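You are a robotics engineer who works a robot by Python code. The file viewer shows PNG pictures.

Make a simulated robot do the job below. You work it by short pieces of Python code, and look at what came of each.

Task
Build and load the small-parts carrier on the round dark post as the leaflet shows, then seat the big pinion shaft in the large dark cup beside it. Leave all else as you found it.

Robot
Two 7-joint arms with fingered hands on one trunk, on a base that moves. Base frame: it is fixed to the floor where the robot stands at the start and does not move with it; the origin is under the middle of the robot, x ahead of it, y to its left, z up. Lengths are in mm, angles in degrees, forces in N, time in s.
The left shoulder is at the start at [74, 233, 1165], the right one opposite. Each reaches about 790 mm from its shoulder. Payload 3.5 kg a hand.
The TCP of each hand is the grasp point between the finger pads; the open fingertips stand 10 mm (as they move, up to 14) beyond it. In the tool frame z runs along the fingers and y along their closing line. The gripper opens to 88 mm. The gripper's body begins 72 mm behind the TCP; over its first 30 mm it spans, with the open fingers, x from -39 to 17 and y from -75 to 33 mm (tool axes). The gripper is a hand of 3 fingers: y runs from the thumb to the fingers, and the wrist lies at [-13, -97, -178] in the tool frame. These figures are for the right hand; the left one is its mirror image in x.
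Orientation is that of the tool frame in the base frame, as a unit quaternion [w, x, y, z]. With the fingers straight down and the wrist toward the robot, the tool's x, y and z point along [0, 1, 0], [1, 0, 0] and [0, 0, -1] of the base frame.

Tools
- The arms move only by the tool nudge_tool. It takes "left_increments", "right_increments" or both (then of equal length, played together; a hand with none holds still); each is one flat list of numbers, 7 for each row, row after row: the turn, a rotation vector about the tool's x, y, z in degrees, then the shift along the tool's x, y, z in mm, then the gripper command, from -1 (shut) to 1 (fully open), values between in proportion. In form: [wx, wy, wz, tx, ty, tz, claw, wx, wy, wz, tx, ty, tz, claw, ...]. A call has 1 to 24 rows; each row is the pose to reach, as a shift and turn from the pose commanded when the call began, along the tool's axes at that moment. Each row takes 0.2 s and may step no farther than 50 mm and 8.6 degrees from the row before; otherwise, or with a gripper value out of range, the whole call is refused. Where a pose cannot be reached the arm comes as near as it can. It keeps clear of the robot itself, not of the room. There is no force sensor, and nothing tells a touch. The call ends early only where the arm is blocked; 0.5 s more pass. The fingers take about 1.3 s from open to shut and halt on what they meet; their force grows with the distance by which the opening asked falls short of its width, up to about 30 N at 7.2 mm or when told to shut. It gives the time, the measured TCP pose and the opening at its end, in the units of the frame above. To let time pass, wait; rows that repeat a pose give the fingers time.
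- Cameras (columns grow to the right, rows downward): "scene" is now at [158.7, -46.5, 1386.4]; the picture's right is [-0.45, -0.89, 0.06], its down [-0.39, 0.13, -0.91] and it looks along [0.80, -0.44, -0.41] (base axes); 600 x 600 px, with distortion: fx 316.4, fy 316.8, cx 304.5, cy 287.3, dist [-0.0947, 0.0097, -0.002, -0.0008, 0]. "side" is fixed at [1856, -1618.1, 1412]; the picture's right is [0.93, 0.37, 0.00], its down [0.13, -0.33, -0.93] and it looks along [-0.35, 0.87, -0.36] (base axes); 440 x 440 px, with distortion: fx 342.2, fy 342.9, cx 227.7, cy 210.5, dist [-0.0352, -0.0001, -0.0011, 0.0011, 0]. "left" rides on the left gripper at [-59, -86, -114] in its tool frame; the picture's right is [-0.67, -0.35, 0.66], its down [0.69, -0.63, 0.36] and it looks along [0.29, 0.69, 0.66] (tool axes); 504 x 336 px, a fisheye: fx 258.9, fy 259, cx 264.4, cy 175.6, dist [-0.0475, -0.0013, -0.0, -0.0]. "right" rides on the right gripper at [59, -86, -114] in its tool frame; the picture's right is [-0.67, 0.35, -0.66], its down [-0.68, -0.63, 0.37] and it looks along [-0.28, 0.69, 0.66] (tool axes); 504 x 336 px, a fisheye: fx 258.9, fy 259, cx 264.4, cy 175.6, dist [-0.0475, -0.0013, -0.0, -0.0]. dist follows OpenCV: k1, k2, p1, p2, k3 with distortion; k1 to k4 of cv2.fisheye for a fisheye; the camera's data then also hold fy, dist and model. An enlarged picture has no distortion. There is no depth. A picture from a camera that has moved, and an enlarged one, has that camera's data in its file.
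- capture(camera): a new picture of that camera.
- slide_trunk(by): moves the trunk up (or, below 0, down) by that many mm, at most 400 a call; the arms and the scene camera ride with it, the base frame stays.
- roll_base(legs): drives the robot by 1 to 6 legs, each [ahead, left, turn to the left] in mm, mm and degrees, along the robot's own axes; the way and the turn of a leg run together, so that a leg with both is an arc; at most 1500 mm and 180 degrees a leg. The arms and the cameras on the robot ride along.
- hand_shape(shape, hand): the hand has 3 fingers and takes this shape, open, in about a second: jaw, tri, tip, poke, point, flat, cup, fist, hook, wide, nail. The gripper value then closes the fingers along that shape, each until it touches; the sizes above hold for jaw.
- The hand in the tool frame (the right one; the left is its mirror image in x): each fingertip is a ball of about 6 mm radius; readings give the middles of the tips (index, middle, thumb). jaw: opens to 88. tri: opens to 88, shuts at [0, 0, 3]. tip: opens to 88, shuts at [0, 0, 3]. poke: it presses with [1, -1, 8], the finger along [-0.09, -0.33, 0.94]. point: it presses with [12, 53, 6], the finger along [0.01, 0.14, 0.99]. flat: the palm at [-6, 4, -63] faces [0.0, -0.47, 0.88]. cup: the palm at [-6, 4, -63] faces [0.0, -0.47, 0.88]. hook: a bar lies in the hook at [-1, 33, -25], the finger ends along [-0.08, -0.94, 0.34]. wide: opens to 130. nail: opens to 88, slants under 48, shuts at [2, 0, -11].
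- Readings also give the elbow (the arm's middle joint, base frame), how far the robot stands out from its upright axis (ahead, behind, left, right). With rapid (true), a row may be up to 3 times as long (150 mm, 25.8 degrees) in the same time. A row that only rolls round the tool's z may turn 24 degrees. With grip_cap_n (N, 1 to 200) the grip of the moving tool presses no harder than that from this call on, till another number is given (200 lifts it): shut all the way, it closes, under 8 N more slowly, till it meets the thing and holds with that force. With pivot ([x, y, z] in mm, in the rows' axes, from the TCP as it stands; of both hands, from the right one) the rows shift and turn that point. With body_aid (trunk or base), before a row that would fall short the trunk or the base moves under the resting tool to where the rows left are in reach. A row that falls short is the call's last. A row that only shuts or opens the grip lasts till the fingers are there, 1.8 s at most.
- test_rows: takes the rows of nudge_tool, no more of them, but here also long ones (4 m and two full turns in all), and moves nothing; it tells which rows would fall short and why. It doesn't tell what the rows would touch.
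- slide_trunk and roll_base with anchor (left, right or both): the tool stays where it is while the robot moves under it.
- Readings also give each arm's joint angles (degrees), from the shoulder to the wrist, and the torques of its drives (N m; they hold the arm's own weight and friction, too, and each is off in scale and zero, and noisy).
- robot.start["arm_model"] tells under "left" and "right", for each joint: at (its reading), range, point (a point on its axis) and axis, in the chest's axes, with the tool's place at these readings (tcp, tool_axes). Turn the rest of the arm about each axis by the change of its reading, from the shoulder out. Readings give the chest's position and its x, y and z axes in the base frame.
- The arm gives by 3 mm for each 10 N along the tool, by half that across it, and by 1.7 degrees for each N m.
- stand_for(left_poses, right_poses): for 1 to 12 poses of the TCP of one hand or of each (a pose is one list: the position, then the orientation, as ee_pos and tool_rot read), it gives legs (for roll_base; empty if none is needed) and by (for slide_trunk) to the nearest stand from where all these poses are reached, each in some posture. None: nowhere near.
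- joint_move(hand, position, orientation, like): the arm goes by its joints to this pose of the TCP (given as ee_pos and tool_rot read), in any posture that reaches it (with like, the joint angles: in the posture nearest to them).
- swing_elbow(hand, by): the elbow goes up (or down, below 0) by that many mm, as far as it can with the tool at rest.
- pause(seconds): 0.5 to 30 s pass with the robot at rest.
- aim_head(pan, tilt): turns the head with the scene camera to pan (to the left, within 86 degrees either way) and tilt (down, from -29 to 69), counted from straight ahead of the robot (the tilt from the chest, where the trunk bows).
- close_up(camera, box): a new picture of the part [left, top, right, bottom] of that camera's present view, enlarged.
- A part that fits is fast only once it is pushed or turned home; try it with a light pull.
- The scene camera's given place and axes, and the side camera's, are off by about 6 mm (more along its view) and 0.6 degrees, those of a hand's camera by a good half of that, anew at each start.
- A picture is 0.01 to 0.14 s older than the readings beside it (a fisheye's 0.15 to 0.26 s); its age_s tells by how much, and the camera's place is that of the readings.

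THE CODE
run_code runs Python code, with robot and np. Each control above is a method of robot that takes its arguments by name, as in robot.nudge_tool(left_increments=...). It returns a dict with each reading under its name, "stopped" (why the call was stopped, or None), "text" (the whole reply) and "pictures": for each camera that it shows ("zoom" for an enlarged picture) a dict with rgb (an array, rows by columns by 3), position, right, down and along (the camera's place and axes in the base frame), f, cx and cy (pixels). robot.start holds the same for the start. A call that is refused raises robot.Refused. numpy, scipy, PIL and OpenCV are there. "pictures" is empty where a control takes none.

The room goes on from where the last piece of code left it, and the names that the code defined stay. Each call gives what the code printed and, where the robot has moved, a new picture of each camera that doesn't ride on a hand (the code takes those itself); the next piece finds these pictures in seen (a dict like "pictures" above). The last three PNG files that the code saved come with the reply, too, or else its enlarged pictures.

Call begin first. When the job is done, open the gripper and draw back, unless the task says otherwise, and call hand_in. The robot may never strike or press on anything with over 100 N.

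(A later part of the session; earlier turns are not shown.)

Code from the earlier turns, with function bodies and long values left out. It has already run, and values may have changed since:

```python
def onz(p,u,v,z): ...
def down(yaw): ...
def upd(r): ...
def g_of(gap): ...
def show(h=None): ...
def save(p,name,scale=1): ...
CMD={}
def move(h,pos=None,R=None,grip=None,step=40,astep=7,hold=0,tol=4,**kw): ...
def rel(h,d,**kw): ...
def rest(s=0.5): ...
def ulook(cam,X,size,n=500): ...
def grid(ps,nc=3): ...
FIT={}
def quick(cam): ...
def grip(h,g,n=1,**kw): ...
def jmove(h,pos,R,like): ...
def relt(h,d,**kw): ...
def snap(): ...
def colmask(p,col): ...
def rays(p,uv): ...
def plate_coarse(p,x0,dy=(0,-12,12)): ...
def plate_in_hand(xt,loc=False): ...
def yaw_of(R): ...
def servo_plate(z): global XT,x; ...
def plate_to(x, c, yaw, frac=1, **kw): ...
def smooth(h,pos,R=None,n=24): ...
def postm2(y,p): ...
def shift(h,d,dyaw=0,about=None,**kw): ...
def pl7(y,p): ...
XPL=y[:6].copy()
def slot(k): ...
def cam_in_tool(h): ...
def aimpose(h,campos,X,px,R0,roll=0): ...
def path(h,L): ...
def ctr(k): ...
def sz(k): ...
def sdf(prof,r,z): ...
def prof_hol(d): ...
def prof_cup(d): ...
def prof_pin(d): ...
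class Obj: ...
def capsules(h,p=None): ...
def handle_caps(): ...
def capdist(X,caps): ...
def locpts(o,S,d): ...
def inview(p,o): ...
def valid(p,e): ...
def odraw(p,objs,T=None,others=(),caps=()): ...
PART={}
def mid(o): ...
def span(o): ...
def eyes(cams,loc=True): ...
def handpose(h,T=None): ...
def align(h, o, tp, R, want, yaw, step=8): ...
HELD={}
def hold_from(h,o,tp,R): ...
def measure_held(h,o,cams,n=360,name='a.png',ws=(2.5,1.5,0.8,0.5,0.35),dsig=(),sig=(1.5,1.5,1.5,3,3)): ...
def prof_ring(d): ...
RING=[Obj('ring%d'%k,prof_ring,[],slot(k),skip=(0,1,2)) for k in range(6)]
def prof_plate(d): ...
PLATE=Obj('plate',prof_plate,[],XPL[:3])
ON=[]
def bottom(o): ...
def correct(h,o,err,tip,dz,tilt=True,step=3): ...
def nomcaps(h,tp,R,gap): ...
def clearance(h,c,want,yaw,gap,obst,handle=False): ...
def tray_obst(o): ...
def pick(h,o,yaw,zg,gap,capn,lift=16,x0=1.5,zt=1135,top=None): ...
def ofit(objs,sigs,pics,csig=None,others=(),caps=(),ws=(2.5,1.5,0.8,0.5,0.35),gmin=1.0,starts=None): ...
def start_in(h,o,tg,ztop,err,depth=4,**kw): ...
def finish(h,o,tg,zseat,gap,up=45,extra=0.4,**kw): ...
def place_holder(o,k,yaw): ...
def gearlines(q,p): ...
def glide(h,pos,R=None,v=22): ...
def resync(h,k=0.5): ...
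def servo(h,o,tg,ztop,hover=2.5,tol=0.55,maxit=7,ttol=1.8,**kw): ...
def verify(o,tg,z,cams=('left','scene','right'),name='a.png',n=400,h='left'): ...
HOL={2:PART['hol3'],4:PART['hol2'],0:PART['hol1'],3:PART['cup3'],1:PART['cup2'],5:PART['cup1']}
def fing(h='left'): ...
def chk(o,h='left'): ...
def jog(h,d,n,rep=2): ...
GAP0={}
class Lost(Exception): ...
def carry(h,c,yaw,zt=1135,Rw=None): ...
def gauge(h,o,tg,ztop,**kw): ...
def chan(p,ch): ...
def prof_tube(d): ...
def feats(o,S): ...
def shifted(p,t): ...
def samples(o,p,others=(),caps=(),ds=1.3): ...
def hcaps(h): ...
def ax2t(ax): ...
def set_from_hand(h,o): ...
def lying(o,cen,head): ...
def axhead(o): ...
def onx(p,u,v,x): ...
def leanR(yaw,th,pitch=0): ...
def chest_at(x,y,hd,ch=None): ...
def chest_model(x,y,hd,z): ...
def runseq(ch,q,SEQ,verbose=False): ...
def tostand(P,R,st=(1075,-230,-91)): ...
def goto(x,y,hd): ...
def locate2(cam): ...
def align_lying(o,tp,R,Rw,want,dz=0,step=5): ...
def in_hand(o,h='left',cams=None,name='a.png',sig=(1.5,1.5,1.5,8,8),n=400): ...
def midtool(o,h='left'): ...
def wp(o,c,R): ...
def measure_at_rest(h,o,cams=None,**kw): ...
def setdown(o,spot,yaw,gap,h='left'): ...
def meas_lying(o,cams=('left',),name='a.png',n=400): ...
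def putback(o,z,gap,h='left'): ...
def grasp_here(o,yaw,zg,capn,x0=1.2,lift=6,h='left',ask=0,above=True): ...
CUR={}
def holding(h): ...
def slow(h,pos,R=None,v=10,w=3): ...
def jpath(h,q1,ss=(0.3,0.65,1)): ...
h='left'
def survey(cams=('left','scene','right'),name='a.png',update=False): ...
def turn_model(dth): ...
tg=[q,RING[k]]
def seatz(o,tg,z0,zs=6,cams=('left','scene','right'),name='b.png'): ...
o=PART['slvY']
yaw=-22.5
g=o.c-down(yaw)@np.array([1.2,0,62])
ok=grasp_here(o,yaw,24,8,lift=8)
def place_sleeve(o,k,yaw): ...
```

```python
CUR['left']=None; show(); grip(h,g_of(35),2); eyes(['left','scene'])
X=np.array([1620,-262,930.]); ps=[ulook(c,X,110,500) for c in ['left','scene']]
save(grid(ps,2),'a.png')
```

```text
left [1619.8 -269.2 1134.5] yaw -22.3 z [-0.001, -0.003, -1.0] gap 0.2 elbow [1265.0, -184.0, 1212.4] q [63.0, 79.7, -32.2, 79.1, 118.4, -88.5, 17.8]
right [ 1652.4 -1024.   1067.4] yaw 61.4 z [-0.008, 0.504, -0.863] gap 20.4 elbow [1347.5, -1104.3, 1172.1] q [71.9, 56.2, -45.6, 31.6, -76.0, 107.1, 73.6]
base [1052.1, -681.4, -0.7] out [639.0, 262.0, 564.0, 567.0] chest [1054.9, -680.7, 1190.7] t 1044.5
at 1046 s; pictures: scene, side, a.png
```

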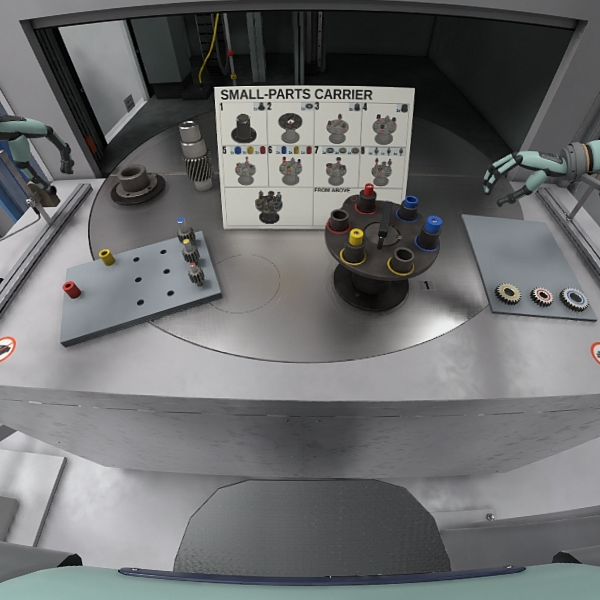

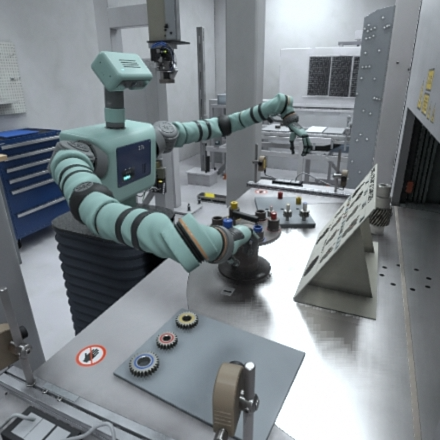

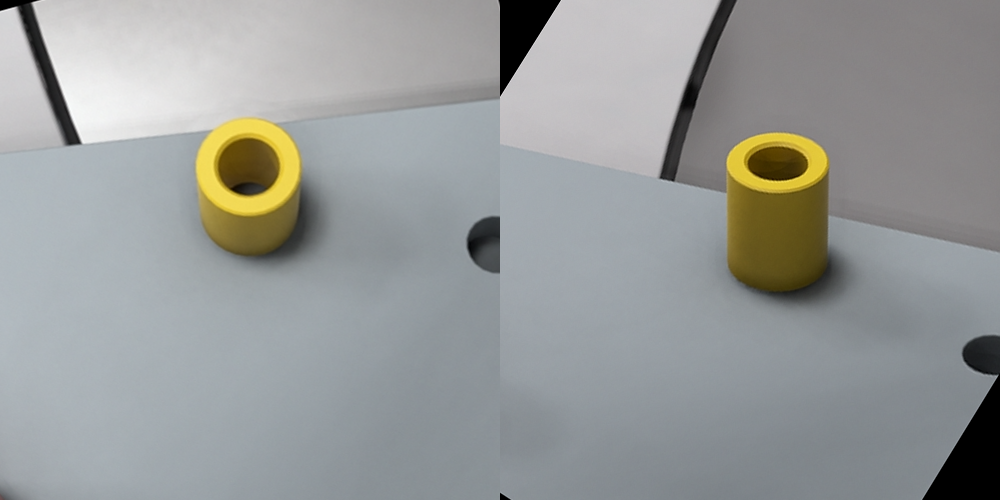

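```python
o.c=np.array([1635,-259,916.7]); o.t=np.zeros(2)
P=[onz(ps[1],[278,163],944.7)] if False else None
T=ofit([o],[[8,8,0.5,0.2,0.2]],ps,{'left':0.4,'scene':0.4},ws=(7,4,2.5,1.2,0.7,0.4)); print(o.c,FIT['st'])
save(grid([odraw(p,[o],T) for p in ps],2),'b.png')
if FIT['frac']>0.7:
    g=o.c-down(yaw)@np.array([1.5,0,62]); move(h,g,down(yaw),step=20); rest()
    ok=grasp_here(o,yaw,19,10,x0=1.7,lift=5); print(ok); show()
    if ok:
        CUR['left']=o
        for i in range(3):
            p0=CMD[h][0].copy()
            for j in range(2): slow(h,p0+[0,0,14],v=8); slow(h,p0,v=8)
            rest(); in_hand(o,sig=(1.5,1.5,1.5,3,3))
```

```text
[1632.726 -258.373  917.939] {'slvY/left': [197, 254], 'slvY/scene': [216, 253]}
slvY at [1633.1 -258.4  917.2] in tool [-0.7 -0.6 59.7] {'slvY/left': [212, 229], 'slvY/scene': [232, 255]} tilt [-0.03 -0.09]
slvY at [1632.2 -258.8  917.7] in tool [ 2.1  0.3 41.3] {'slvY/left': [193, 209], 'slvY/scene': [243, 255]} tilt [-0.14 -0.07]
slvY at [1632.3 -259.2  917.6] in tool [ 1.7  0.1 19.5] {'slvY/left': [216, 235], 'slvY/scene': [249, 256]} tilt [ 0.32 -0.16]
   gap 18.2 [[-5.1, 14.1, 3.3], [8.6, 13.8, 3.3], [-0.9, -14.1, 1.7]]
slvY mid [1631.1 -258.   937.5] axis [ 0.   -0.01  1.  ] mid in tool [ 1.8 -0.7  4.9] axis in tool [-0.01  0.01 -1.  ] fit 0.91 gap 17.4 [[-5.1, 14.1, 3.3], [8.6, 13.8, 3.3], [0.3, -14.9, 2.1]]
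True
left [1632.  -260.7  942.6] yaw -22.7 z [0.008, -0.004, -1.0] gap 17.4 elbow [1256.3, -187.3, 1124.1] q [42.7, 69.5, -31.5, 76.5, 102.5, -64.2, 1.9]
right [ 1652.3 -1024.   1067.4] yaw 61.4 z [-0.008, 0.504, -0.863] gap 20.4 elbow [1347.3, -1103.1, 1173.5] q [71.9, 56.2, -45.6, 31.6, -76.0, 107.1, 73.6]
base [1052.1, -681.4, -0.7] out [639.0, 262.0, 564.0, 567.0] chest [1054.8, -680.7, 1190.7] t 1055.9
slvY mid [1630.9 -258.1  938.6] axis [0.01 0.02 1.  ] mid in tool [ 1.6 -0.6  5.2] axis in tool [ 0.02  0.01 -1.  ] fit 0.90 gap 16.4 [[-5.1, 14.1, 3.3], [9.1, 14.5, 3.3], [0.3, -15.1, 1.4]]
slvY mid [1630.8 -259.2  937.1] axis [0.01 0.02 1.  ] mid in tool [ 1.5 -0.8  5.1] axis in tool [ 0.02  0.01 -1.  ] fit 0.88 gap 16.4 [[-5.1, 14.1, 3.3], [9.1, 14.5, 3.3], [0.3, -15.1, 1.4]]
slvY mid [1630.5 -259.6  936.6] axis [-0.01  0.    1.  ] mid in tool [ 2.  -0.9  5.1] axis in tool [-0.   -0.01 -1.  ] fit 0.89 gap 15.7 [[-5.1, 12.7, 3.1], [9.1, 14.5, 3.3], [0.1, -14.6, 3.4]]
at 1075 s; pictures: scene, side, b.png, a.png
```

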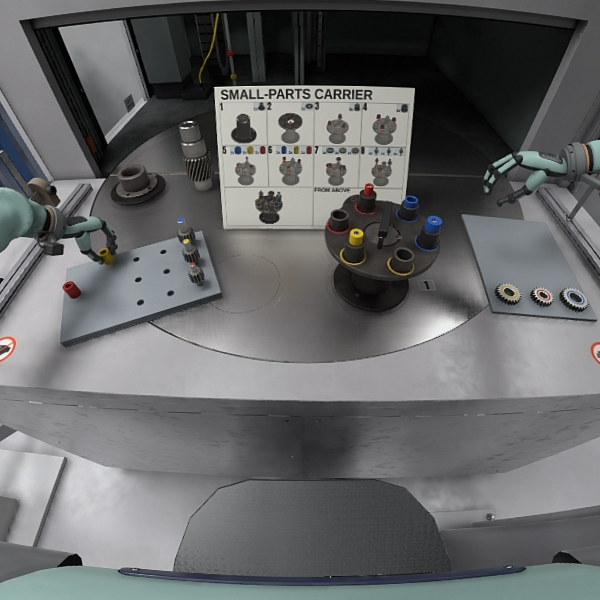

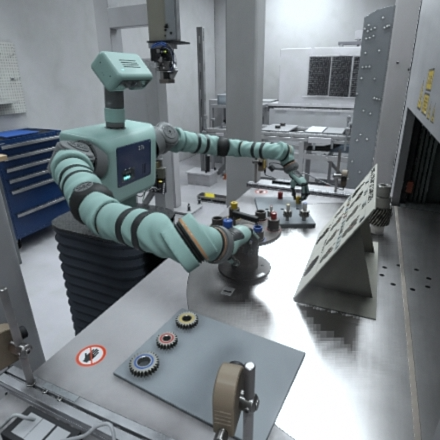

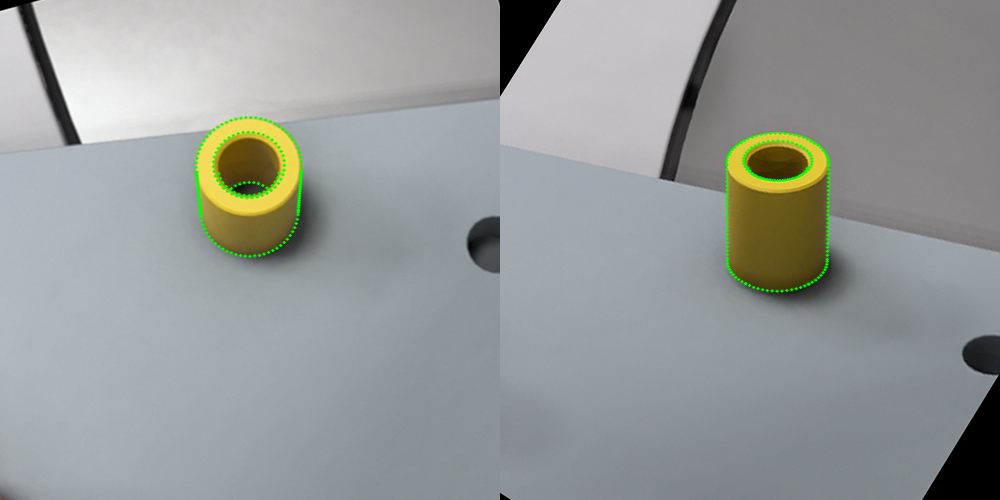

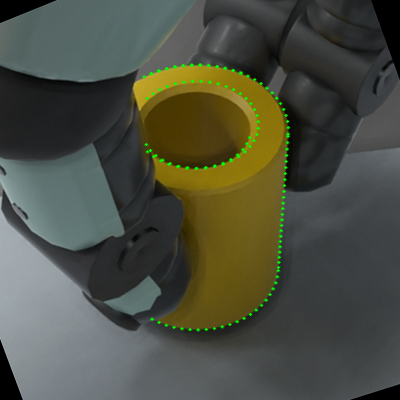

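```python
def legs(h,o,pts,yaw=None,lim=2.5,v=9):
    ref=HELD[h][0].copy()
    for p in pts:
        slow(h,p[:3],None if len(p)<4 else down(p[3]),v=v); rest(); in_hand(o,h=h,sig=(1.5,1.5,1.5,3,3))
        d=HELD[h][0]-ref
        if np.linalg.norm(d)>lim: raise Lost('slid by %s'%np.round(d,1))
GAP0[h]=16.5
legs(h,o,[(1630,-262,965),(1500,-400,965),(1495,-620,965),(1495,-620,1045),(1495,-620,1120)]); show()
```

```text
slvY mid [1630.3 -259.2  957.4] axis [ 0.01 -0.01  1.  ] mid in tool [ 2.  -0.6  5.1] axis in tool [-0.01  0.02 -1.  ] fit 0.89 gap 17.4 [[-5.1, 12.7, 3.1], [9.1, 14.5, 3.3], [0.1, -14.8, 2.3]]
slvY mid [1501.2 -396.5  960.2] axis [0.01 0.04 1.  ] mid in tool [ 2.6 -0.4  5.3] axis in tool [ 0.04 -0.   -1.  ] fit 0.91 gap 18.3 [[-5.1, 12.7, 3.1], [9.1, 14.5, 3.3], [0.1, -14.8, 2.3]]
slvY mid [1496.8 -616.7  959.4] axis [ 0.01 -0.02  1.  ] mid in tool [ 2.4 -0.5  5.1] axis in tool [-0.01  0.02 -1.  ] fit 0.85 gap 17.0 [[-5.4, 14.2, 2.7], [9.4, 14.3, 2.8], [-0.5, -15.1, 1.9]]
slvY mid [1495.3 -616.9 1039.4] axis [ 0.01 -0.02  1.  ] mid in tool [ 2.5 -0.4  5.1] axis in tool [-0.01  0.02 -1.  ] fit 0.84 gap 17.0 [[-4.3, 13.6, 3.2], [9.4, 14.3, 2.8], [-0.5, -15.1, 1.9]]
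slvY mid [1496.1 -618.2 1113.7] axis [ 0.01 -0.02  1.  ] mid in tool [ 2.5 -0.5  5. ] axis in tool [-0.01  0.02 -1.  ] fit 0.84 gap 17.0 [[-4.3, 13.6, 3.2], [9.4, 14.3, 2.8], [-0.5, -15.1, 1.9]]
left [1495.8 -619.5 1117.9] yaw -22.7 z [0.003, 0.002, -1.0] gap 17.0 elbow [1379.6, -302.4, 1204.1] q [81.7, 51.0, -46.7, 123.2, 103.1, -112.7, 98.2]
right [ 1652.  -1025.   1065.7] yaw 61.4 z [-0.01, 0.506, -0.862] gap 20.4 elbow [1346.5, -1102.9, 1172.5] q [71.9, 56.5, -45.5, 32.2, -75.9, 106.9, 74.0]
base [1052.1, -681.4, -0.7] out [639.0, 262.0, 453.0, 568.0] chest [1055.4, -682.2, 1188.3] t 1099.5
at 1100 s; pictures: scene, side, a.png
```

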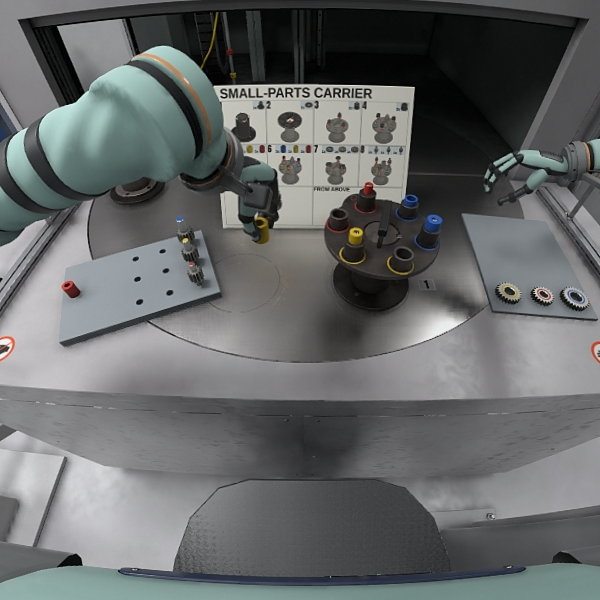

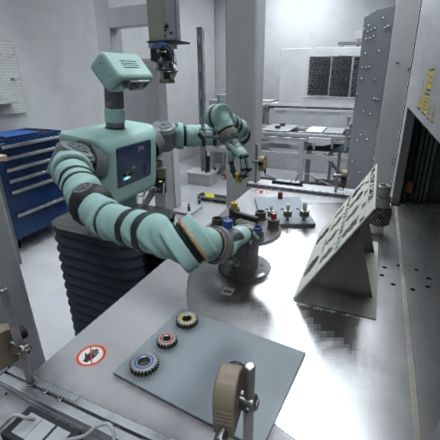

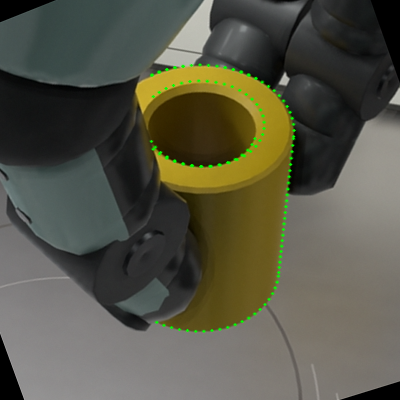

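```python
def place_sleeve(o,k,yaw,zt=1120):
    q=HOL[k]; tg=[q,RING[k]]; zr=XPL[2]+24.3
    carry(h,q.c+[0,0,24.3+11],yaw,zt=zt); rest(); show()
    err=servo(h,o,tg,zr,hover=2.2); print(err)
    if err is None: return False
    e=start_in(h,o,tg,zr,err,depth=5)
    if e is None: return False
    dmax=HELD[h][0][2]-11.5
    rel(h,[0,0,-(dmax+e[2])],step=1.5); rest()
    r=grip(h,g_of(35),2); CUR['left']=None; rel(h,[0,0,38],step=8); rest(); seatz(o,tg,XPL[2]+6); ON.append(o); return True
print(place_sleeve(o,5,-30)); show()
```

```text
left [1509.7 -826.6 1084.9] yaw -29.8 z [0.014, -0.024, -1.0] gap 17.7 elbow [1412.3, -484.5, 1181.7] q [89.8, 15.6, -56.2, 93.4, 84.5, -106.0, 93.3]
right [ 1652.4 -1025.5  1065.6] yaw 61.4 z [-0.01, 0.506, -0.862] gap 20.4 elbow [1347.7, -1102.7, 1174.4] q [71.9, 56.0, -45.7, 31.5, -76.0, 107.0, 73.5]
base [1052.1, -681.4, -0.7] out [639.0, 262.0, 300.0, 568.0] chest [1057.1, -683.7, 1190.6] t 1110.7
slvY tip err [0.92 0.33 9.17] tilt [-0.8  0.7] in tool [ 3.1 -0.  19.4] tg [0. 0.] slvYL 108/179 slvYS 74/94 slvYR 143/178 cup1L 89/121 cup1S 75/134 cup1R 103/151 ring5L 88/89 ring5S 20/89 ring5R 59/86
slvY tip err [-0.21  0.41  1.36] tilt [-0.7  0.9] in tool [ 2.9  0.1 19.8] tg [0. 0.] slvYL 122/174 slvYS 32/52 slvYR 94/177 cup1L 67/101 cup1S 68/113 cup1R 101/134 ring5L 88/89 ring5S 91/92 ring5R 78/86
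[-0.214  0.405  1.364]
slvY tip err [ 0.44 -0.17 -4.81] tilt [-0.1  0.1] in tool [ 2.9  0.1 19.3] tg [ 0.2 -0.2] slvYL 121/152 slvYS 23/37 slvYR 98/127 cup1L 72/101 cup1S 87/139 cup1R 105/131 ring5L 85/85 ring5S 91/92 ring5R 72/86
entered
SEAT slvY xy off [ 0.16 -0.63] z over plate 6.25 tilt [-0.7 -0.3] {'slvY/left': [95, 151], 'slvY/scene': [119, 169], 'slvY/right': [158, 159], 'cup1/left': [100, 127], 'cup1/scene': [102, 136], 'cup1/right': [107, 134], 'ring5/left': [85, 89], 'ring5/scene': [91, 92], 'ring5/right': [69, 86]} {'left': array([ 0.035, -0.283, -0.931]), 'right': array([-0.565, -0.797, -0.295]), 'scene': array([-0.101,  0.034, -0.34 ])}
True
left [1508.8 -827.4 1106.6] yaw -29.7 z [0.02, -0.002, -1.0] gap 35.5 elbow [1414.2, -489.4, 1201.6] q [93.3, 15.8, -55.5, 92.2, 88.3, -108.3, 93.9]
right [ 1652.4 -1025.4  1065.6] yaw 61.4 z [-0.01, 0.506, -0.862] gap 20.4 elbow [1347.7, -1102.7, 1174.4] q [71.9, 56.0, -45.7, 31.5, -76.0, 107.0, 73.5]
base [1052.1, -681.4, -0.7] out [639.0, 262.0, 300.0, 568.0] chest [1057.1, -683.7, 1190.6] t 1119.0
at 1119 s; pictures: scene, side, a.png, b.png
```

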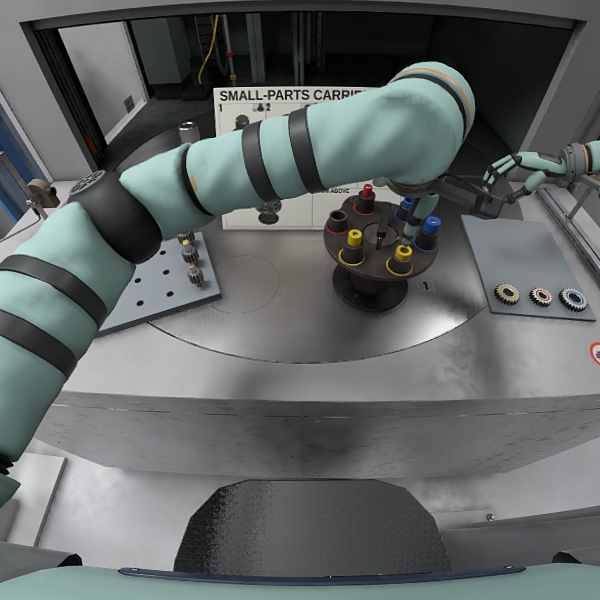

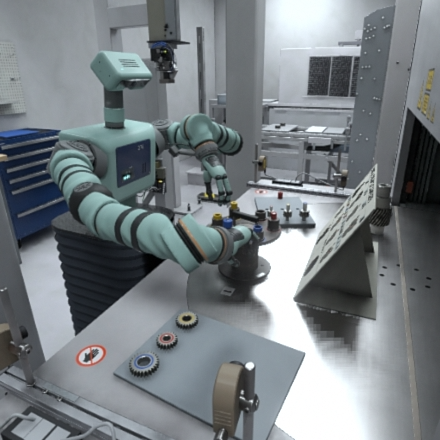

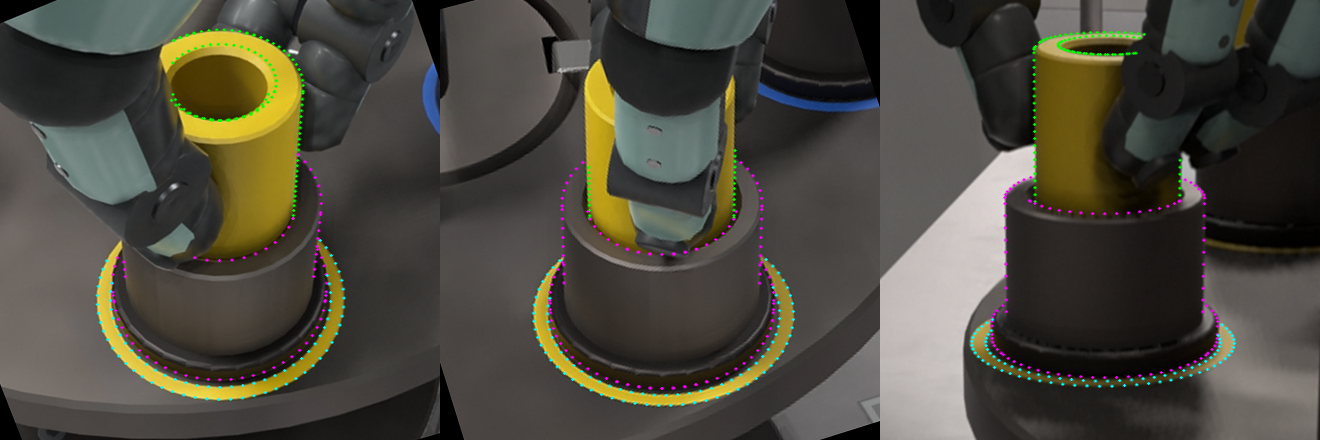

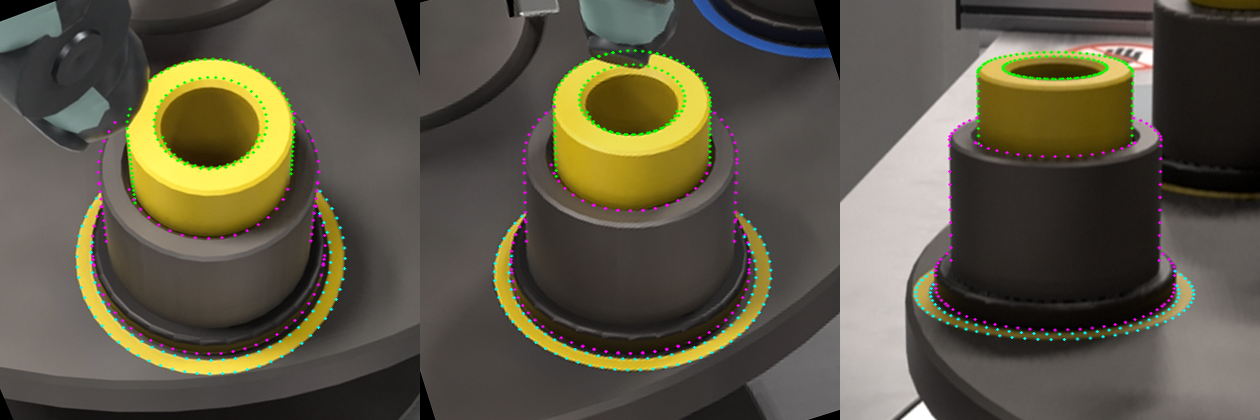

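```python
move(h,CMD[h][0]+[0,0,22],down(-25),step=15)
o=PART['slvR']; yaw=-22.5
g=o.c-down(yaw)@np.array([1.7,0,70])
move(h,[1520,-560,1120],down(yaw),grip=g_of(35),step=35); move(h,[g[0],g[1],1050],down(yaw),step=30); move(h,g,step=20); rest(); show()
eyes(['left','scene']); ps=[ulook(c,o.c+[0,0,14],80,450) for c in ['left','scene']]
T=ofit([o],[[8,8,0.5,0.2,0.2]],ps,{'left':0.4,'scene':0.4},caps=hcaps(h),ws=(7,4,2.5,1.2,0.7,0.4)); print(o.c,FIT['st']); o.z0=916.7
save(grid([odraw(p,[o],T) for p in ps],2),'b.png')
if FIT['frac']>0.7:
    ok=grasp_here(o,yaw,19,10,x0=1.9,lift=5); print(ok); show()
    if ok:
        CUR['left']=o; p0=CMD[h][0].copy()
        for j in range(2): slow(h,p0+[0,0,14],v=8); slow(h,p0,v=8)
        rest(); in_hand(o,sig=(1.5,1.5,1.5,3,3))
```

```text
left [1551.8 -225.5  985.2] yaw -22.3 z [0.0, 0.0, -1.0] gap 35.5 elbow [1187.9, -167.5, 1091.9] q [20.5, 69.2, 2.4, 92.0, 103.4, -84.1, 9.6]
right [ 1651.5 -1023.5  1066.5] yaw 61.4 z [-0.008, 0.504, -0.863] gap 20.4 elbow [1345.3, -1103.2, 1171.5] q [72.0, 56.5, -45.5, 32.1, -75.9, 107.0, 74.0]
base [1052.1, -681.4, -0.7] out [639.0, 262.0, 587.0, 566.0] chest [1055.7, -682.0, 1188.9] t 1127.7
[1544.847 -219.862  917.54 ] {'slvR/left': [186, 196], 'slvR/scene': [233, 239]}
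slvR at [1544.5 -219.9  917.4] in tool [ 3.2 -9.6 67.3] {'slvR/left': [189, 199], 'slvR/scene': [234, 237]} tilt [-0.06 -0.05]
slvR at [1544.6 -219.9  917.6] in tool [ 3.2 -0.7 41.9] {'slvR/left': [181, 192], 'slvR/scene': [236, 240]} tilt [-0.1  -0.02]
slvR at [1544.9 -219.3  917.3] in tool [ 2.3  1.4 18. ] {'slvR/left': [226, 228], 'slvR/scene': [237, 240]} tilt [-0.12  0.02]
slvR at [1544.9 -219.   917.3] in tool [ 1.5  0.2 18.4] {'slvR/left': [224, 226], 'slvR/scene': [237, 239]} tilt [0.27 0.05]
   gap 18.0 [[-5.2, 13.0, 3.2], [8.9, 13.0, 2.9], [-0.5, -14.9, 2.0]]
slvR mid [1543.7 -217.8  937.4] axis [0.02 0.03 1.  ] mid in tool [ 1.7 -1.6  4.3] axis in tool [ 0.04  0.02 -1.  ] fit 0.98 gap 16.3 [[-5.0, 12.4, 3.1], [10.4, 13.1, 3.3], [0.1, -15.6, 2.1]]
True
left [1544.6 -220.4  941.2] yaw -22.3 z [0.004, 0.001, -1.0] gap 16.3 elbow [1175.4, -175.8, 1065.3] q [15.7, 64.4, 4.1, 91.6, 98.7, -80.5, 4.6]
right [ 1651.5 -1023.5  1066.5] yaw 61.4 z [-0.008, 0.504, -0.863] gap 20.4 elbow [1345.3, -1103.2, 1171.5] q [72.0, 56.3, -45.6, 31.8, -76.0, 107.1, 73.8]
base [1052.1, -681.4, -0.7] out [639.0, 262.0, 586.0, 566.0] chest [1055.5, -680.6, 1189.6] t 1136.1
slvR mid [1543.2 -218.7  939.9] axis [ 0.02 -0.01  1.  ] mid in tool [ 1.5 -1.4  4.4] axis in tool [-0.    0.02 -1.  ] fit 0.98 gap 15.7 [[-5.0, 12.4, 3.1], [8.6, 13.0, 3.3], [-0.1, -15.3, 2.4]]
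at 1143 s; pictures: scene, side, b.png, a.png
```

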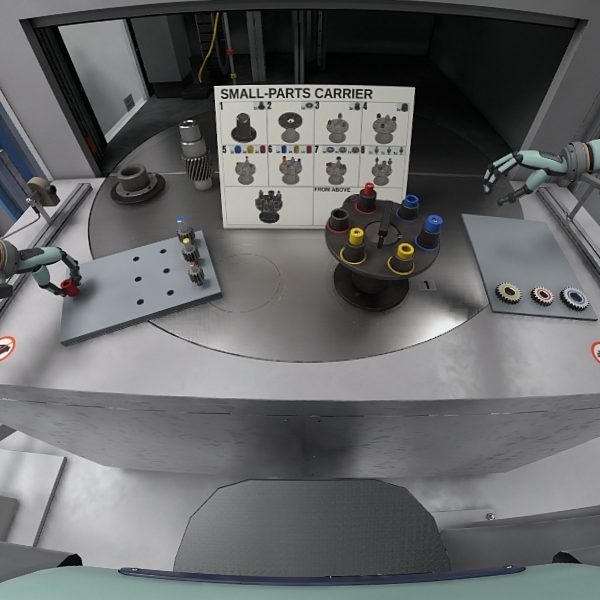

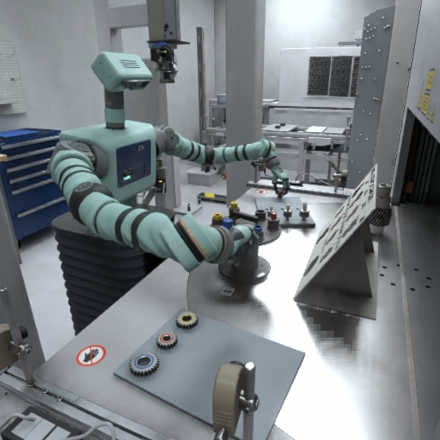

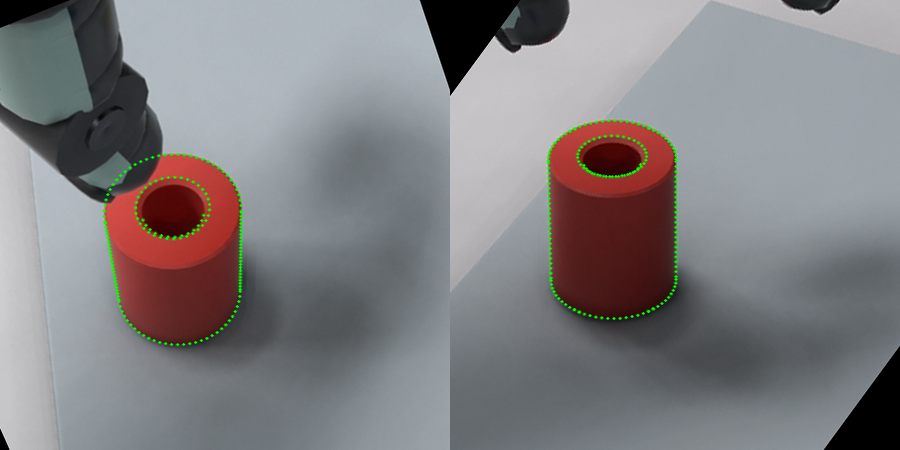

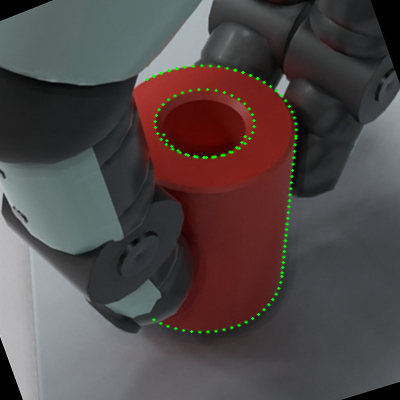

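```python
GAP0[h]=16.5
legs(h,o,[(1544,-222,965),(1500,-380,965)]); show()
upd(robot.swing_elbow(hand='left',by=50)); show(); holding(h)
path(h,[((1495,-400,965),-22.5),((1495,-600,965),-22.5),((1520,-600,1120),-22.5),((1605,-735,1120),-22.5)])
```

```text
slvR mid [1541.7 -218.3  959.4] axis [ 0.02 -0.02  1.  ] mid in tool [ 1.5 -1.1  4.6] axis in tool [-0.01  0.03 -1.  ] fit 0.94 gap 17.4 [[-5.0, 12.4, 3.1], [8.6, 11.6, 3.3], [-0.5, -15.7, 2.3]]
slvR mid [1499.  -377.   960.5] axis [ 0.01 -0.03  1.  ] mid in tool [ 1.7 -1.2  4.5] axis in tool [-0.02  0.03 -1.  ] fit 0.93 gap 16.6 [[-5.0, 12.4, 3.1], [9.2, 13.2, 3.1], [0.1, -16.1, 1.8]]
left [1499.8 -379.5  965. ] yaw -22.3 z [0.004, 0.001, -1.0] gap 16.6 elbow [1183.0, -177.0, 1067.9] q [17.8, 65.4, -6.7, 122.6, 85.7, -84.7, 42.0]
right [ 1651.5 -1023.9  1066.3] yaw 61.4 z [-0.008, 0.504, -0.863] gap 20.4 elbow [1345.3, -1104.2, 1169.9] q [72.0, 56.3, -45.6, 31.7, -76.0, 107.1, 73.7]
base [1052.1, -681.4, -0.7] out [639.0, 262.0, 584.0, 567.0] chest [1055.4, -681.0, 1189.9] t 1150.2
left [1499.9 -379.8  964.5] yaw -22.3 z [0.004, 0.001, -1.0] gap 16.6 elbow [1183.7, -155.7, 1123.9] q [21.3, 76.2, -16.9, 122.7, 84.0, -71.5, 43.2]
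right [ 1651.3 -1023.9  1066.2] yaw 61.4 z [-0.008, 0.504, -0.863] gap 20.4 elbow [1345.4, -1100.9, 1171.9] q [72.0, 55.9, -45.8, 31.0, -76.1, 107.3, 73.2]
base [1052.1, -681.4, -0.7] out [638.0, 262.0, 597.0, 567.0] chest [1054.2, -680.4, 1190.6] t 1151.2
[1495 -400  965] {'clear': 657, 'endclear': 657, 'err': np.float64(0.0), 'q': array([ 25.,  74., -20., 125.,  82., -75.,  48.]), 'elbow': array([1196., -163., 1113.])}
[1495 -600  965] {'clear': 594, 'endclear': 594, 'err': np.float64(0.0), 'q': array([  52.,   43.,  -45.,  125.,   73., -106.,   85.]), 'elbow': array([1331., -289., 1055.])}
[1520 -600 1120] {'clear': 595, 'endclear': 603, 'err': np.float64(0.0), 'q': array([  75.,   48.,  -40.,  118.,  102., -117.,   91.]), 'elbow': array([1378., -300., 1171.])}
[1605 -735 1120] {'clear': 529, 'endclear': 529, 'err': np.float64(0.0), 'q': array([  87.,   22.,  -45.,   82.,   86., -109.,   79.]), 'elbow': array([1416., -445., 1181.])}
at 1151 s; pictures: scene, side, a.png
```

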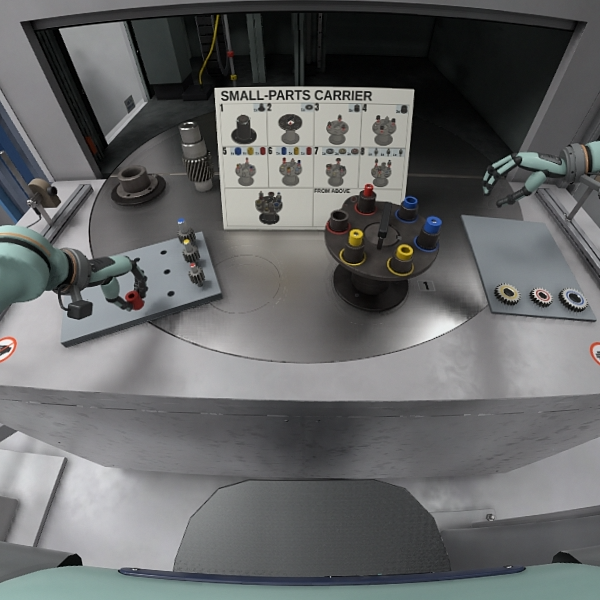

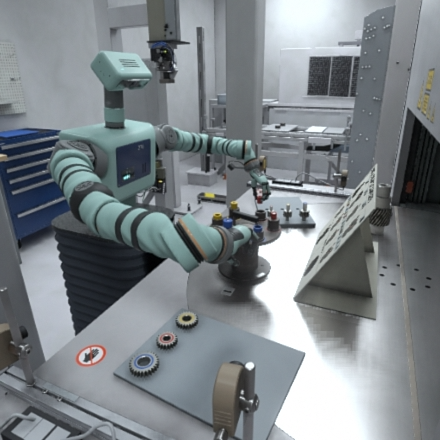

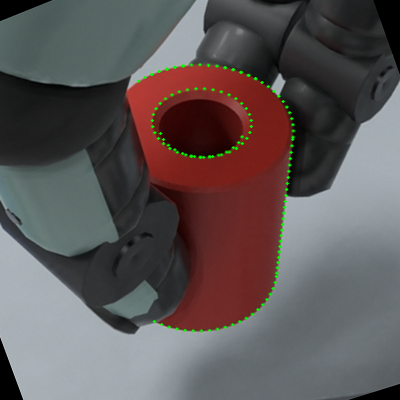

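```python
legs(h,o,[(1497,-590,970),(1530,-600,1050),(1550,-610,1120)])
print(place_sleeve(o,3,-22.5)); show()
```

```text
slvR mid [1495.4 -586.7  963.4] axis [-0.   -0.02  1.  ] mid in tool [ 1.6 -1.   4.4] axis in tool [-0.02  0.01 -1.  ] fit 0.86 gap 15.5 [[-6.0, 11.9, 2.9], [8.8, 12.8, 3.5], [-0.5, -15.8, 3.5]]
slvR mid [1531.6 -596.8 1044.7] axis [-0.01 -0.04  1.  ] mid in tool [ 2.3 -0.9  4.6] axis in tool [-0.04  0.02 -1.  ] fit 0.86 gap 15.4 [[-4.6, 12.8, 2.6], [9.3, 12.4, 3.4], [-0.7, -14.3, 3.4]]
slvR mid [1551.4 -605.  1115.5] axis [-0.   -0.05  1.  ] mid in tool [ 2.9 -0.7  4.6] axis in tool [-0.04  0.02 -1.  ] fit 0.89 gap 15.4 [[-4.6, 12.8, 2.6], [9.3, 12.4, 3.4], [0.8, -15.6, 2.3]]
left [1605.9 -737.1 1084.8] yaw -22.4 z [0.005, -0.047, -0.999] gap 16.4 elbow [1411.8, -432.6, 1153.1] q [82.0, 23.3, -46.5, 86.7, 81.2, -104.1, 79.7]
right [ 1651.2 -1025.5  1066.6] yaw 61.4 z [-0.01, 0.506, -0.862] gap 20.4 elbow [1346.7, -1100.4, 1169.9] q [71.9, 56.3, -45.5, 31.9, -75.9, 107.0, 73.8]
base [1052.1, -681.4, -0.7] out [639.0, 262.0, 320.0, 568.0] chest [1055.4, -682.8, 1189.8] t 1175.1
slvR tip err [-0.4  -0.21  9.25] tilt [-2.9  2. ] in tool [ 2.4 -1.2 18.9] tg [0. 0.] slvRL 102/169 slvRS 87/108 slvRR 76/184 cup3L 86/107 cup3S 101/137 cup3R 49/62 ring3L 89/90 ring3S 91/92 ring3R 77/83
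slvR tip err [-1.22 -0.03  1.69] tilt [-0.1 -0.9] in tool [ 2.4 -0.9 18.8] tg [-0.  0.] slvRL 125/161 slvRS 53/70 slvRR 131/144 cup3L 84/101 cup3S 89/126 cup3R 39/48 ring3L 88/88 ring3S 90/92 ring3R 81/82
slvR tip err [-1.27  0.13  1.38] tilt [-0.8 -0.9] in tool [ 2.5 -1.1 19.1] tg [-0.  0.] slvRL 140/172 slvRS 60/75 slvRR 137/145 cup3L 81/103 cup3S 83/120 cup3R 39/48 ring3L 88/88 ring3S 90/92 ring3R 81/82
slvR tip err [ 0.62 -0.2   1.91] tilt [-0.4 -1.1] in tool [ 2.5 -1.1 19.1] tg [-0.  0.] slvRL 128/164 slvRS 63/91 slvRR 129/147 cup3L 69/97 cup3S 83/126 cup3R 39/47 ring3L 88/88 ring3S 90/92 ring3R 82/82
slvR tip err [ 0.54 -0.16  1.87] tilt [-0.4 -1. ] in tool [ 2.5 -1.2 19. ] tg [-0.  0.] slvRL 121/165 slvRS 71/91 slvRR 120/146 cup3L 77/99 cup3S 80/122 cup3R 40/48 ring3L 88/88 ring3S 90/92 ring3R 82/83
slvR tip err [0.11 0.63 2.21] tilt [-0.4 -1.2] in tool [ 2.4 -1.2 19. ] tg [-0.  0.] slvRL 127/165 slvRS 56/86 slvRR 126/151 cup3L 78/100 cup3S 79/122 cup3R 40/49 ring3L 87/88 ring3S 90/92 ring3R 83/83
slvR tip err [0.12 0.61 2.23] tilt [-0.4 -1.2] in tool [ 2.5 -1.1 19. ] tg [-0.  0.] slvRL 124/161 slvRS 54/81 slvRR 142/150 cup3L 76/100 cup3S 80/125 cup3R 37/48 ring3L 88/88 ring3S 90/92 ring3R 83/83
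NOT ALIGNED
None
False
left [1605.6 -737.1 1077.1] yaw -22.4 z [0.031, 0.004, -1.0] gap 15.6 elbow [1413.0, -434.2, 1154.9] q [82.3, 22.7, -48.3, 86.9, 79.5, -105.2, 80.2]
right [ 1651.3 -1025.5  1066.6] yaw 61.4 z [-0.01, 0.506, -0.862] gap 20.4 elbow [1346.7, -1100.4, 1169.9] q [71.9, 56.3, -45.5, 31.9, -75.9, 106.9, 73.8]
base [1052.1, -681.4, -0.7] out [639.0, 262.0, 316.0, 568.0] chest [1055.4, -682.8, 1189.8] t 1180.9
at 1181 s; pictures: scene, side, a.png
```

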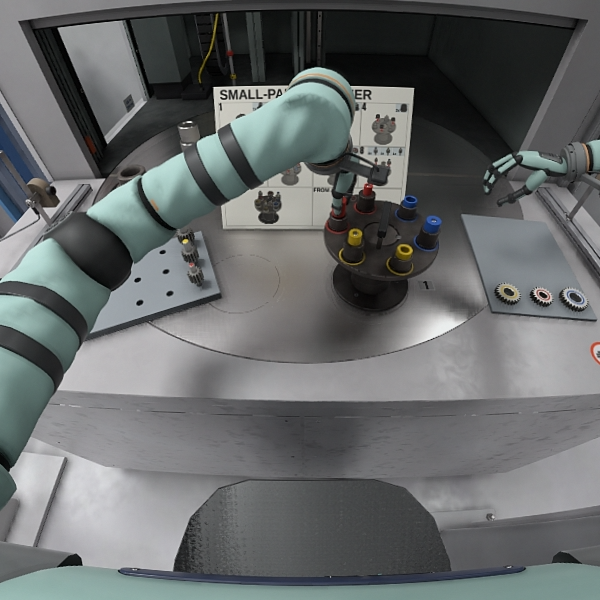

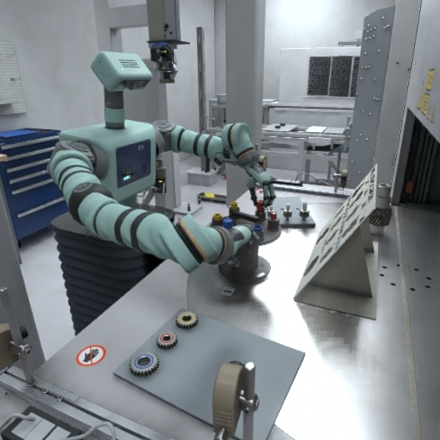

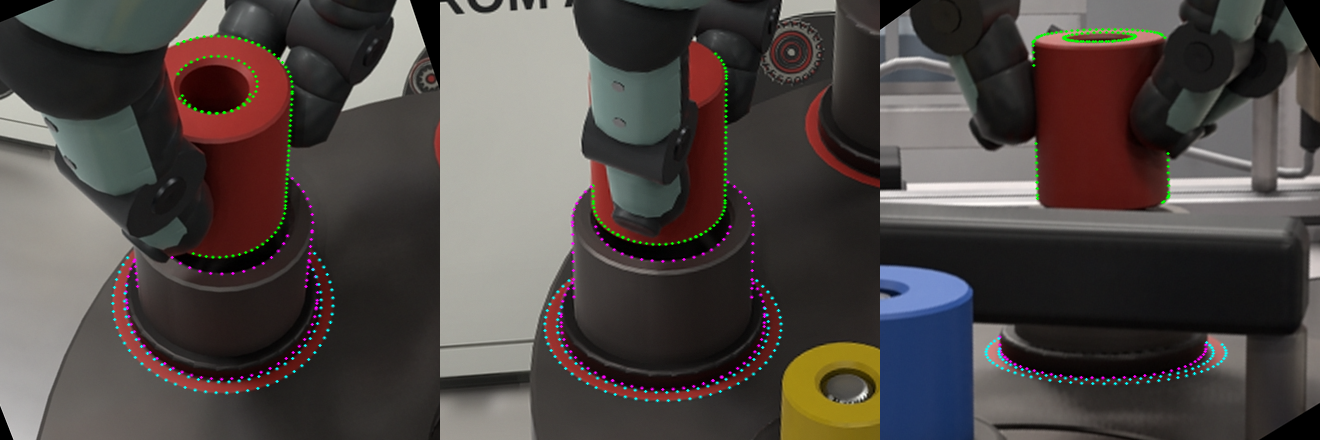

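```python
k=3; q=HOL[k]; tg=[q,RING[k]]; zr=XPL[2]+24.3
resync(h,0.5)
e=start_in(h,o,tg,zr,np.array([0.12,0.61,2.23]),depth=5)
if e is not None:
    dmax=HELD[h][0][2]-11.5
    rel(h,[0,0,-(dmax+e[2])],step=1.5); rest()
    r=grip(h,g_of(35),2); CUR['left']=None; rel(h,[0,0,38],step=8); rest(); seatz(o,tg,XPL[2]+6); ON.append(o)
show()
```

```text
slvR tip err [ 0.28 -0.44 -4.03] tilt [ 0.3 -0.7] in tool [ 2.3 -0.4 19.1] tg [-0.  -0.3] slvRL 112/135 slvRS 42/46 slvRR 102/126 cup3L 57/94 cup3S 93/139 cup3R 37/49 ring3L 84/84 ring3S 91/91 ring3R 82/83
entered
SEAT slvR xy off [-0.   -0.26] z over plate 6.15 tilt [-0.1 -0.2] {'slvR/left': [88, 123], 'slvR/scene': [117, 140], 'slvR/right': [106, 131], 'cup3/left': [83, 121], 'cup3/scene': [110, 138], 'cup3/right': [31, 43], 'ring3/left': [77, 91], 'ring3/scene': [77, 92], 'ring3/right': [82, 82]} {'left': array([-0.317,  0.456, -0.42 ]), 'right': array([-0.449,  0.315, -0.606]), 'scene': array([-0.197,  0.807, -0.096])}
left [1604.7 -736.5 1105.3] yaw -22.4 z [0.031, 0.004, -1.0] gap 32.9 elbow [1418.4, -439.6, 1172.2] q [85.5, 23.1, -47.2, 86.0, 83.3, -107.8, 81.1]
right [ 1651.3 -1025.5  1066.6] yaw 61.4 z [-0.01, 0.506, -0.862] gap 20.4 elbow [1346.7, -1100.4, 1169.9] q [71.9, 56.3, -45.5, 31.9, -75.9, 106.9, 73.8]
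base [1052.2, -681.4, -0.7] out [639.0, 262.0, 314.0, 568.0] chest [1055.4, -682.8, 1189.8] t 1188.0
at 1188 s; pictures: scene, side, a.png, b.png
```

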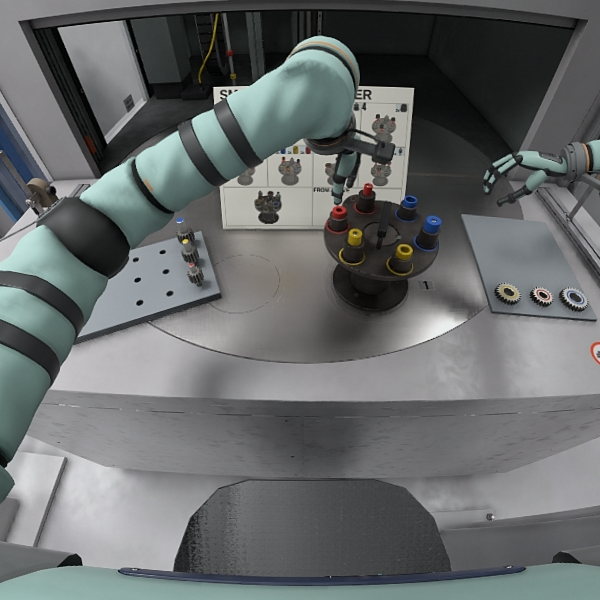

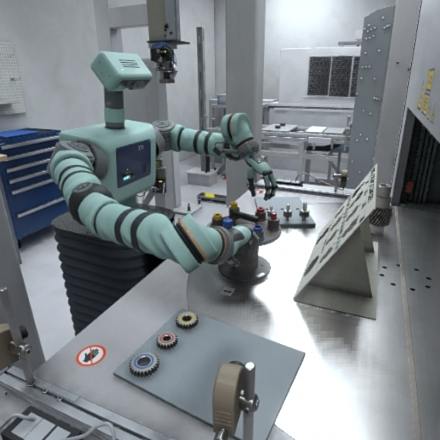

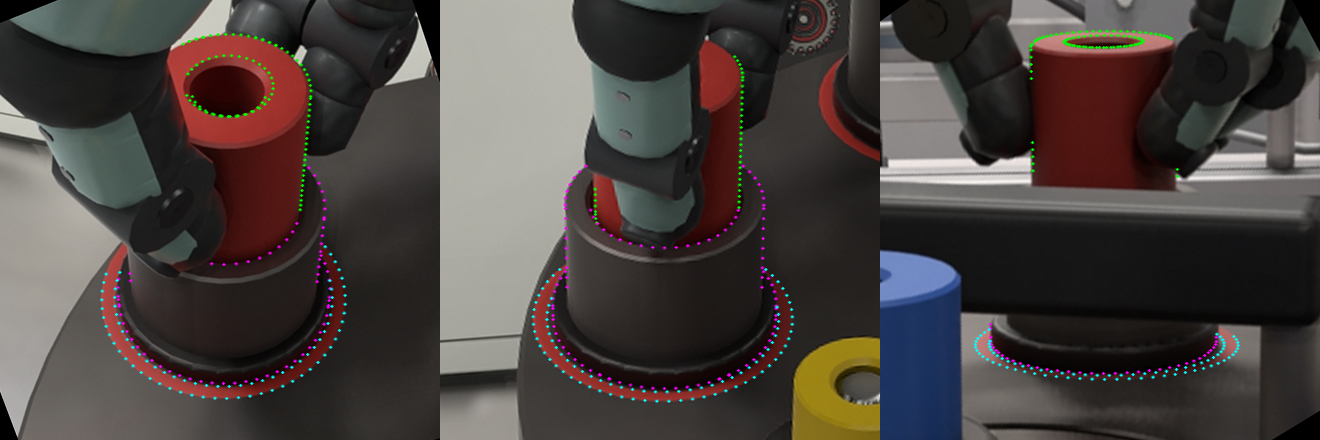

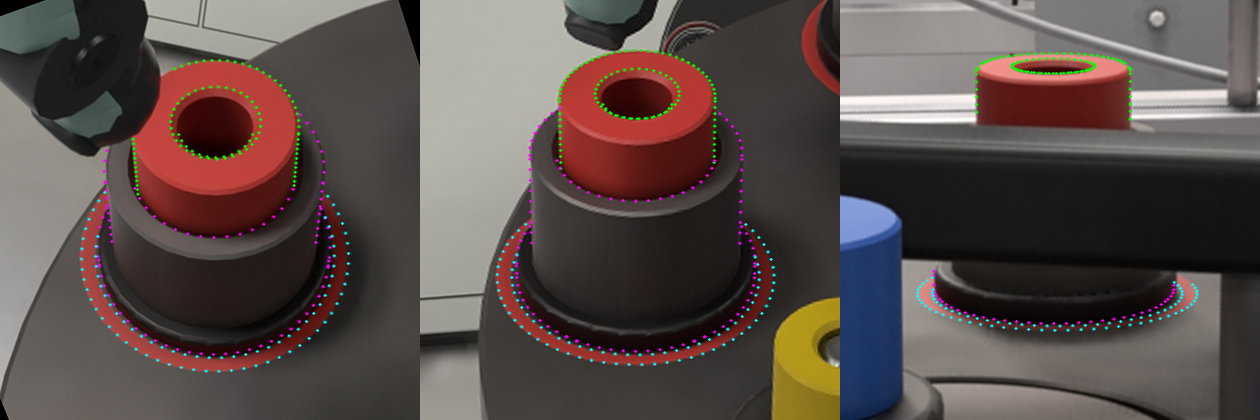

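```python
move(h,CMD[h][0]+[0,0,25],down(-22.5),step=15); move(h,[1560,-520,1130],down(-22.5),step=30); rest(); show()
```

```text
left [1559.4 -521.6 1131.7] yaw -22.4 z [0.002, 0.004, -1.0] gap 32.9 elbow [1349.0, -256.3, 1165.3] q [68.1, 56.1, -29.7, 112.1, 103.8, -112.5, 73.8]
right [ 1650.9 -1024.8  1066.8] yaw 61.4 z [-0.01, 0.505, -0.863] gap 20.4 elbow [1351.0, -1104.0, 1174.8] q [71.9, 56.1, -45.7, 31.3, -76.0, 107.2, 73.4]
base [1052.1, -681.4, -0.7] out [639.0, 262.0, 501.0, 568.0] chest [1054.5, -682.4, 1191.7] t 1191.5
at 1192 s; pictures: scene, side
```

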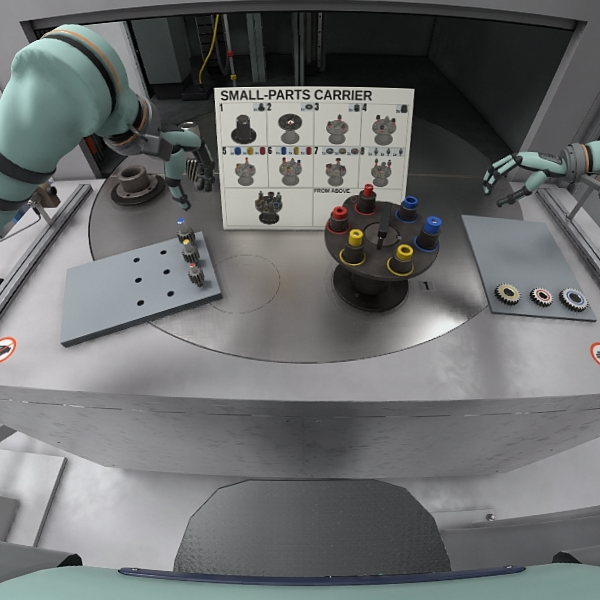

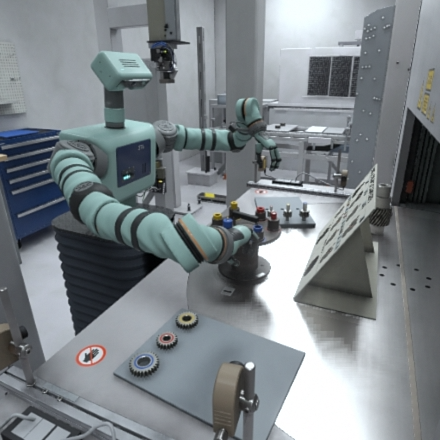

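```python
from PIL import Image
a=robot.close_up(camera='scene',box=[300,135,410,195])['pictures']['zoom']['rgb']
b=robot.close_up(camera='scene',box=[225,180,315,232])['pictures']['zoom']['rgb']
c=robot.close_up(camera='scene',box=[485,262,595,332])['pictures']['zoom']['rgb']
for im,n in((a,'a.png'),(b,'b.png'),(c,'c.png')):
    I=Image.fromarray(im); I.resize((int(I.width*1.6),int(I.height*1.6)),Image.LANCZOS).save(n)
```

```text
at 1192 s; pictures: a.png, b.png, c.png
```

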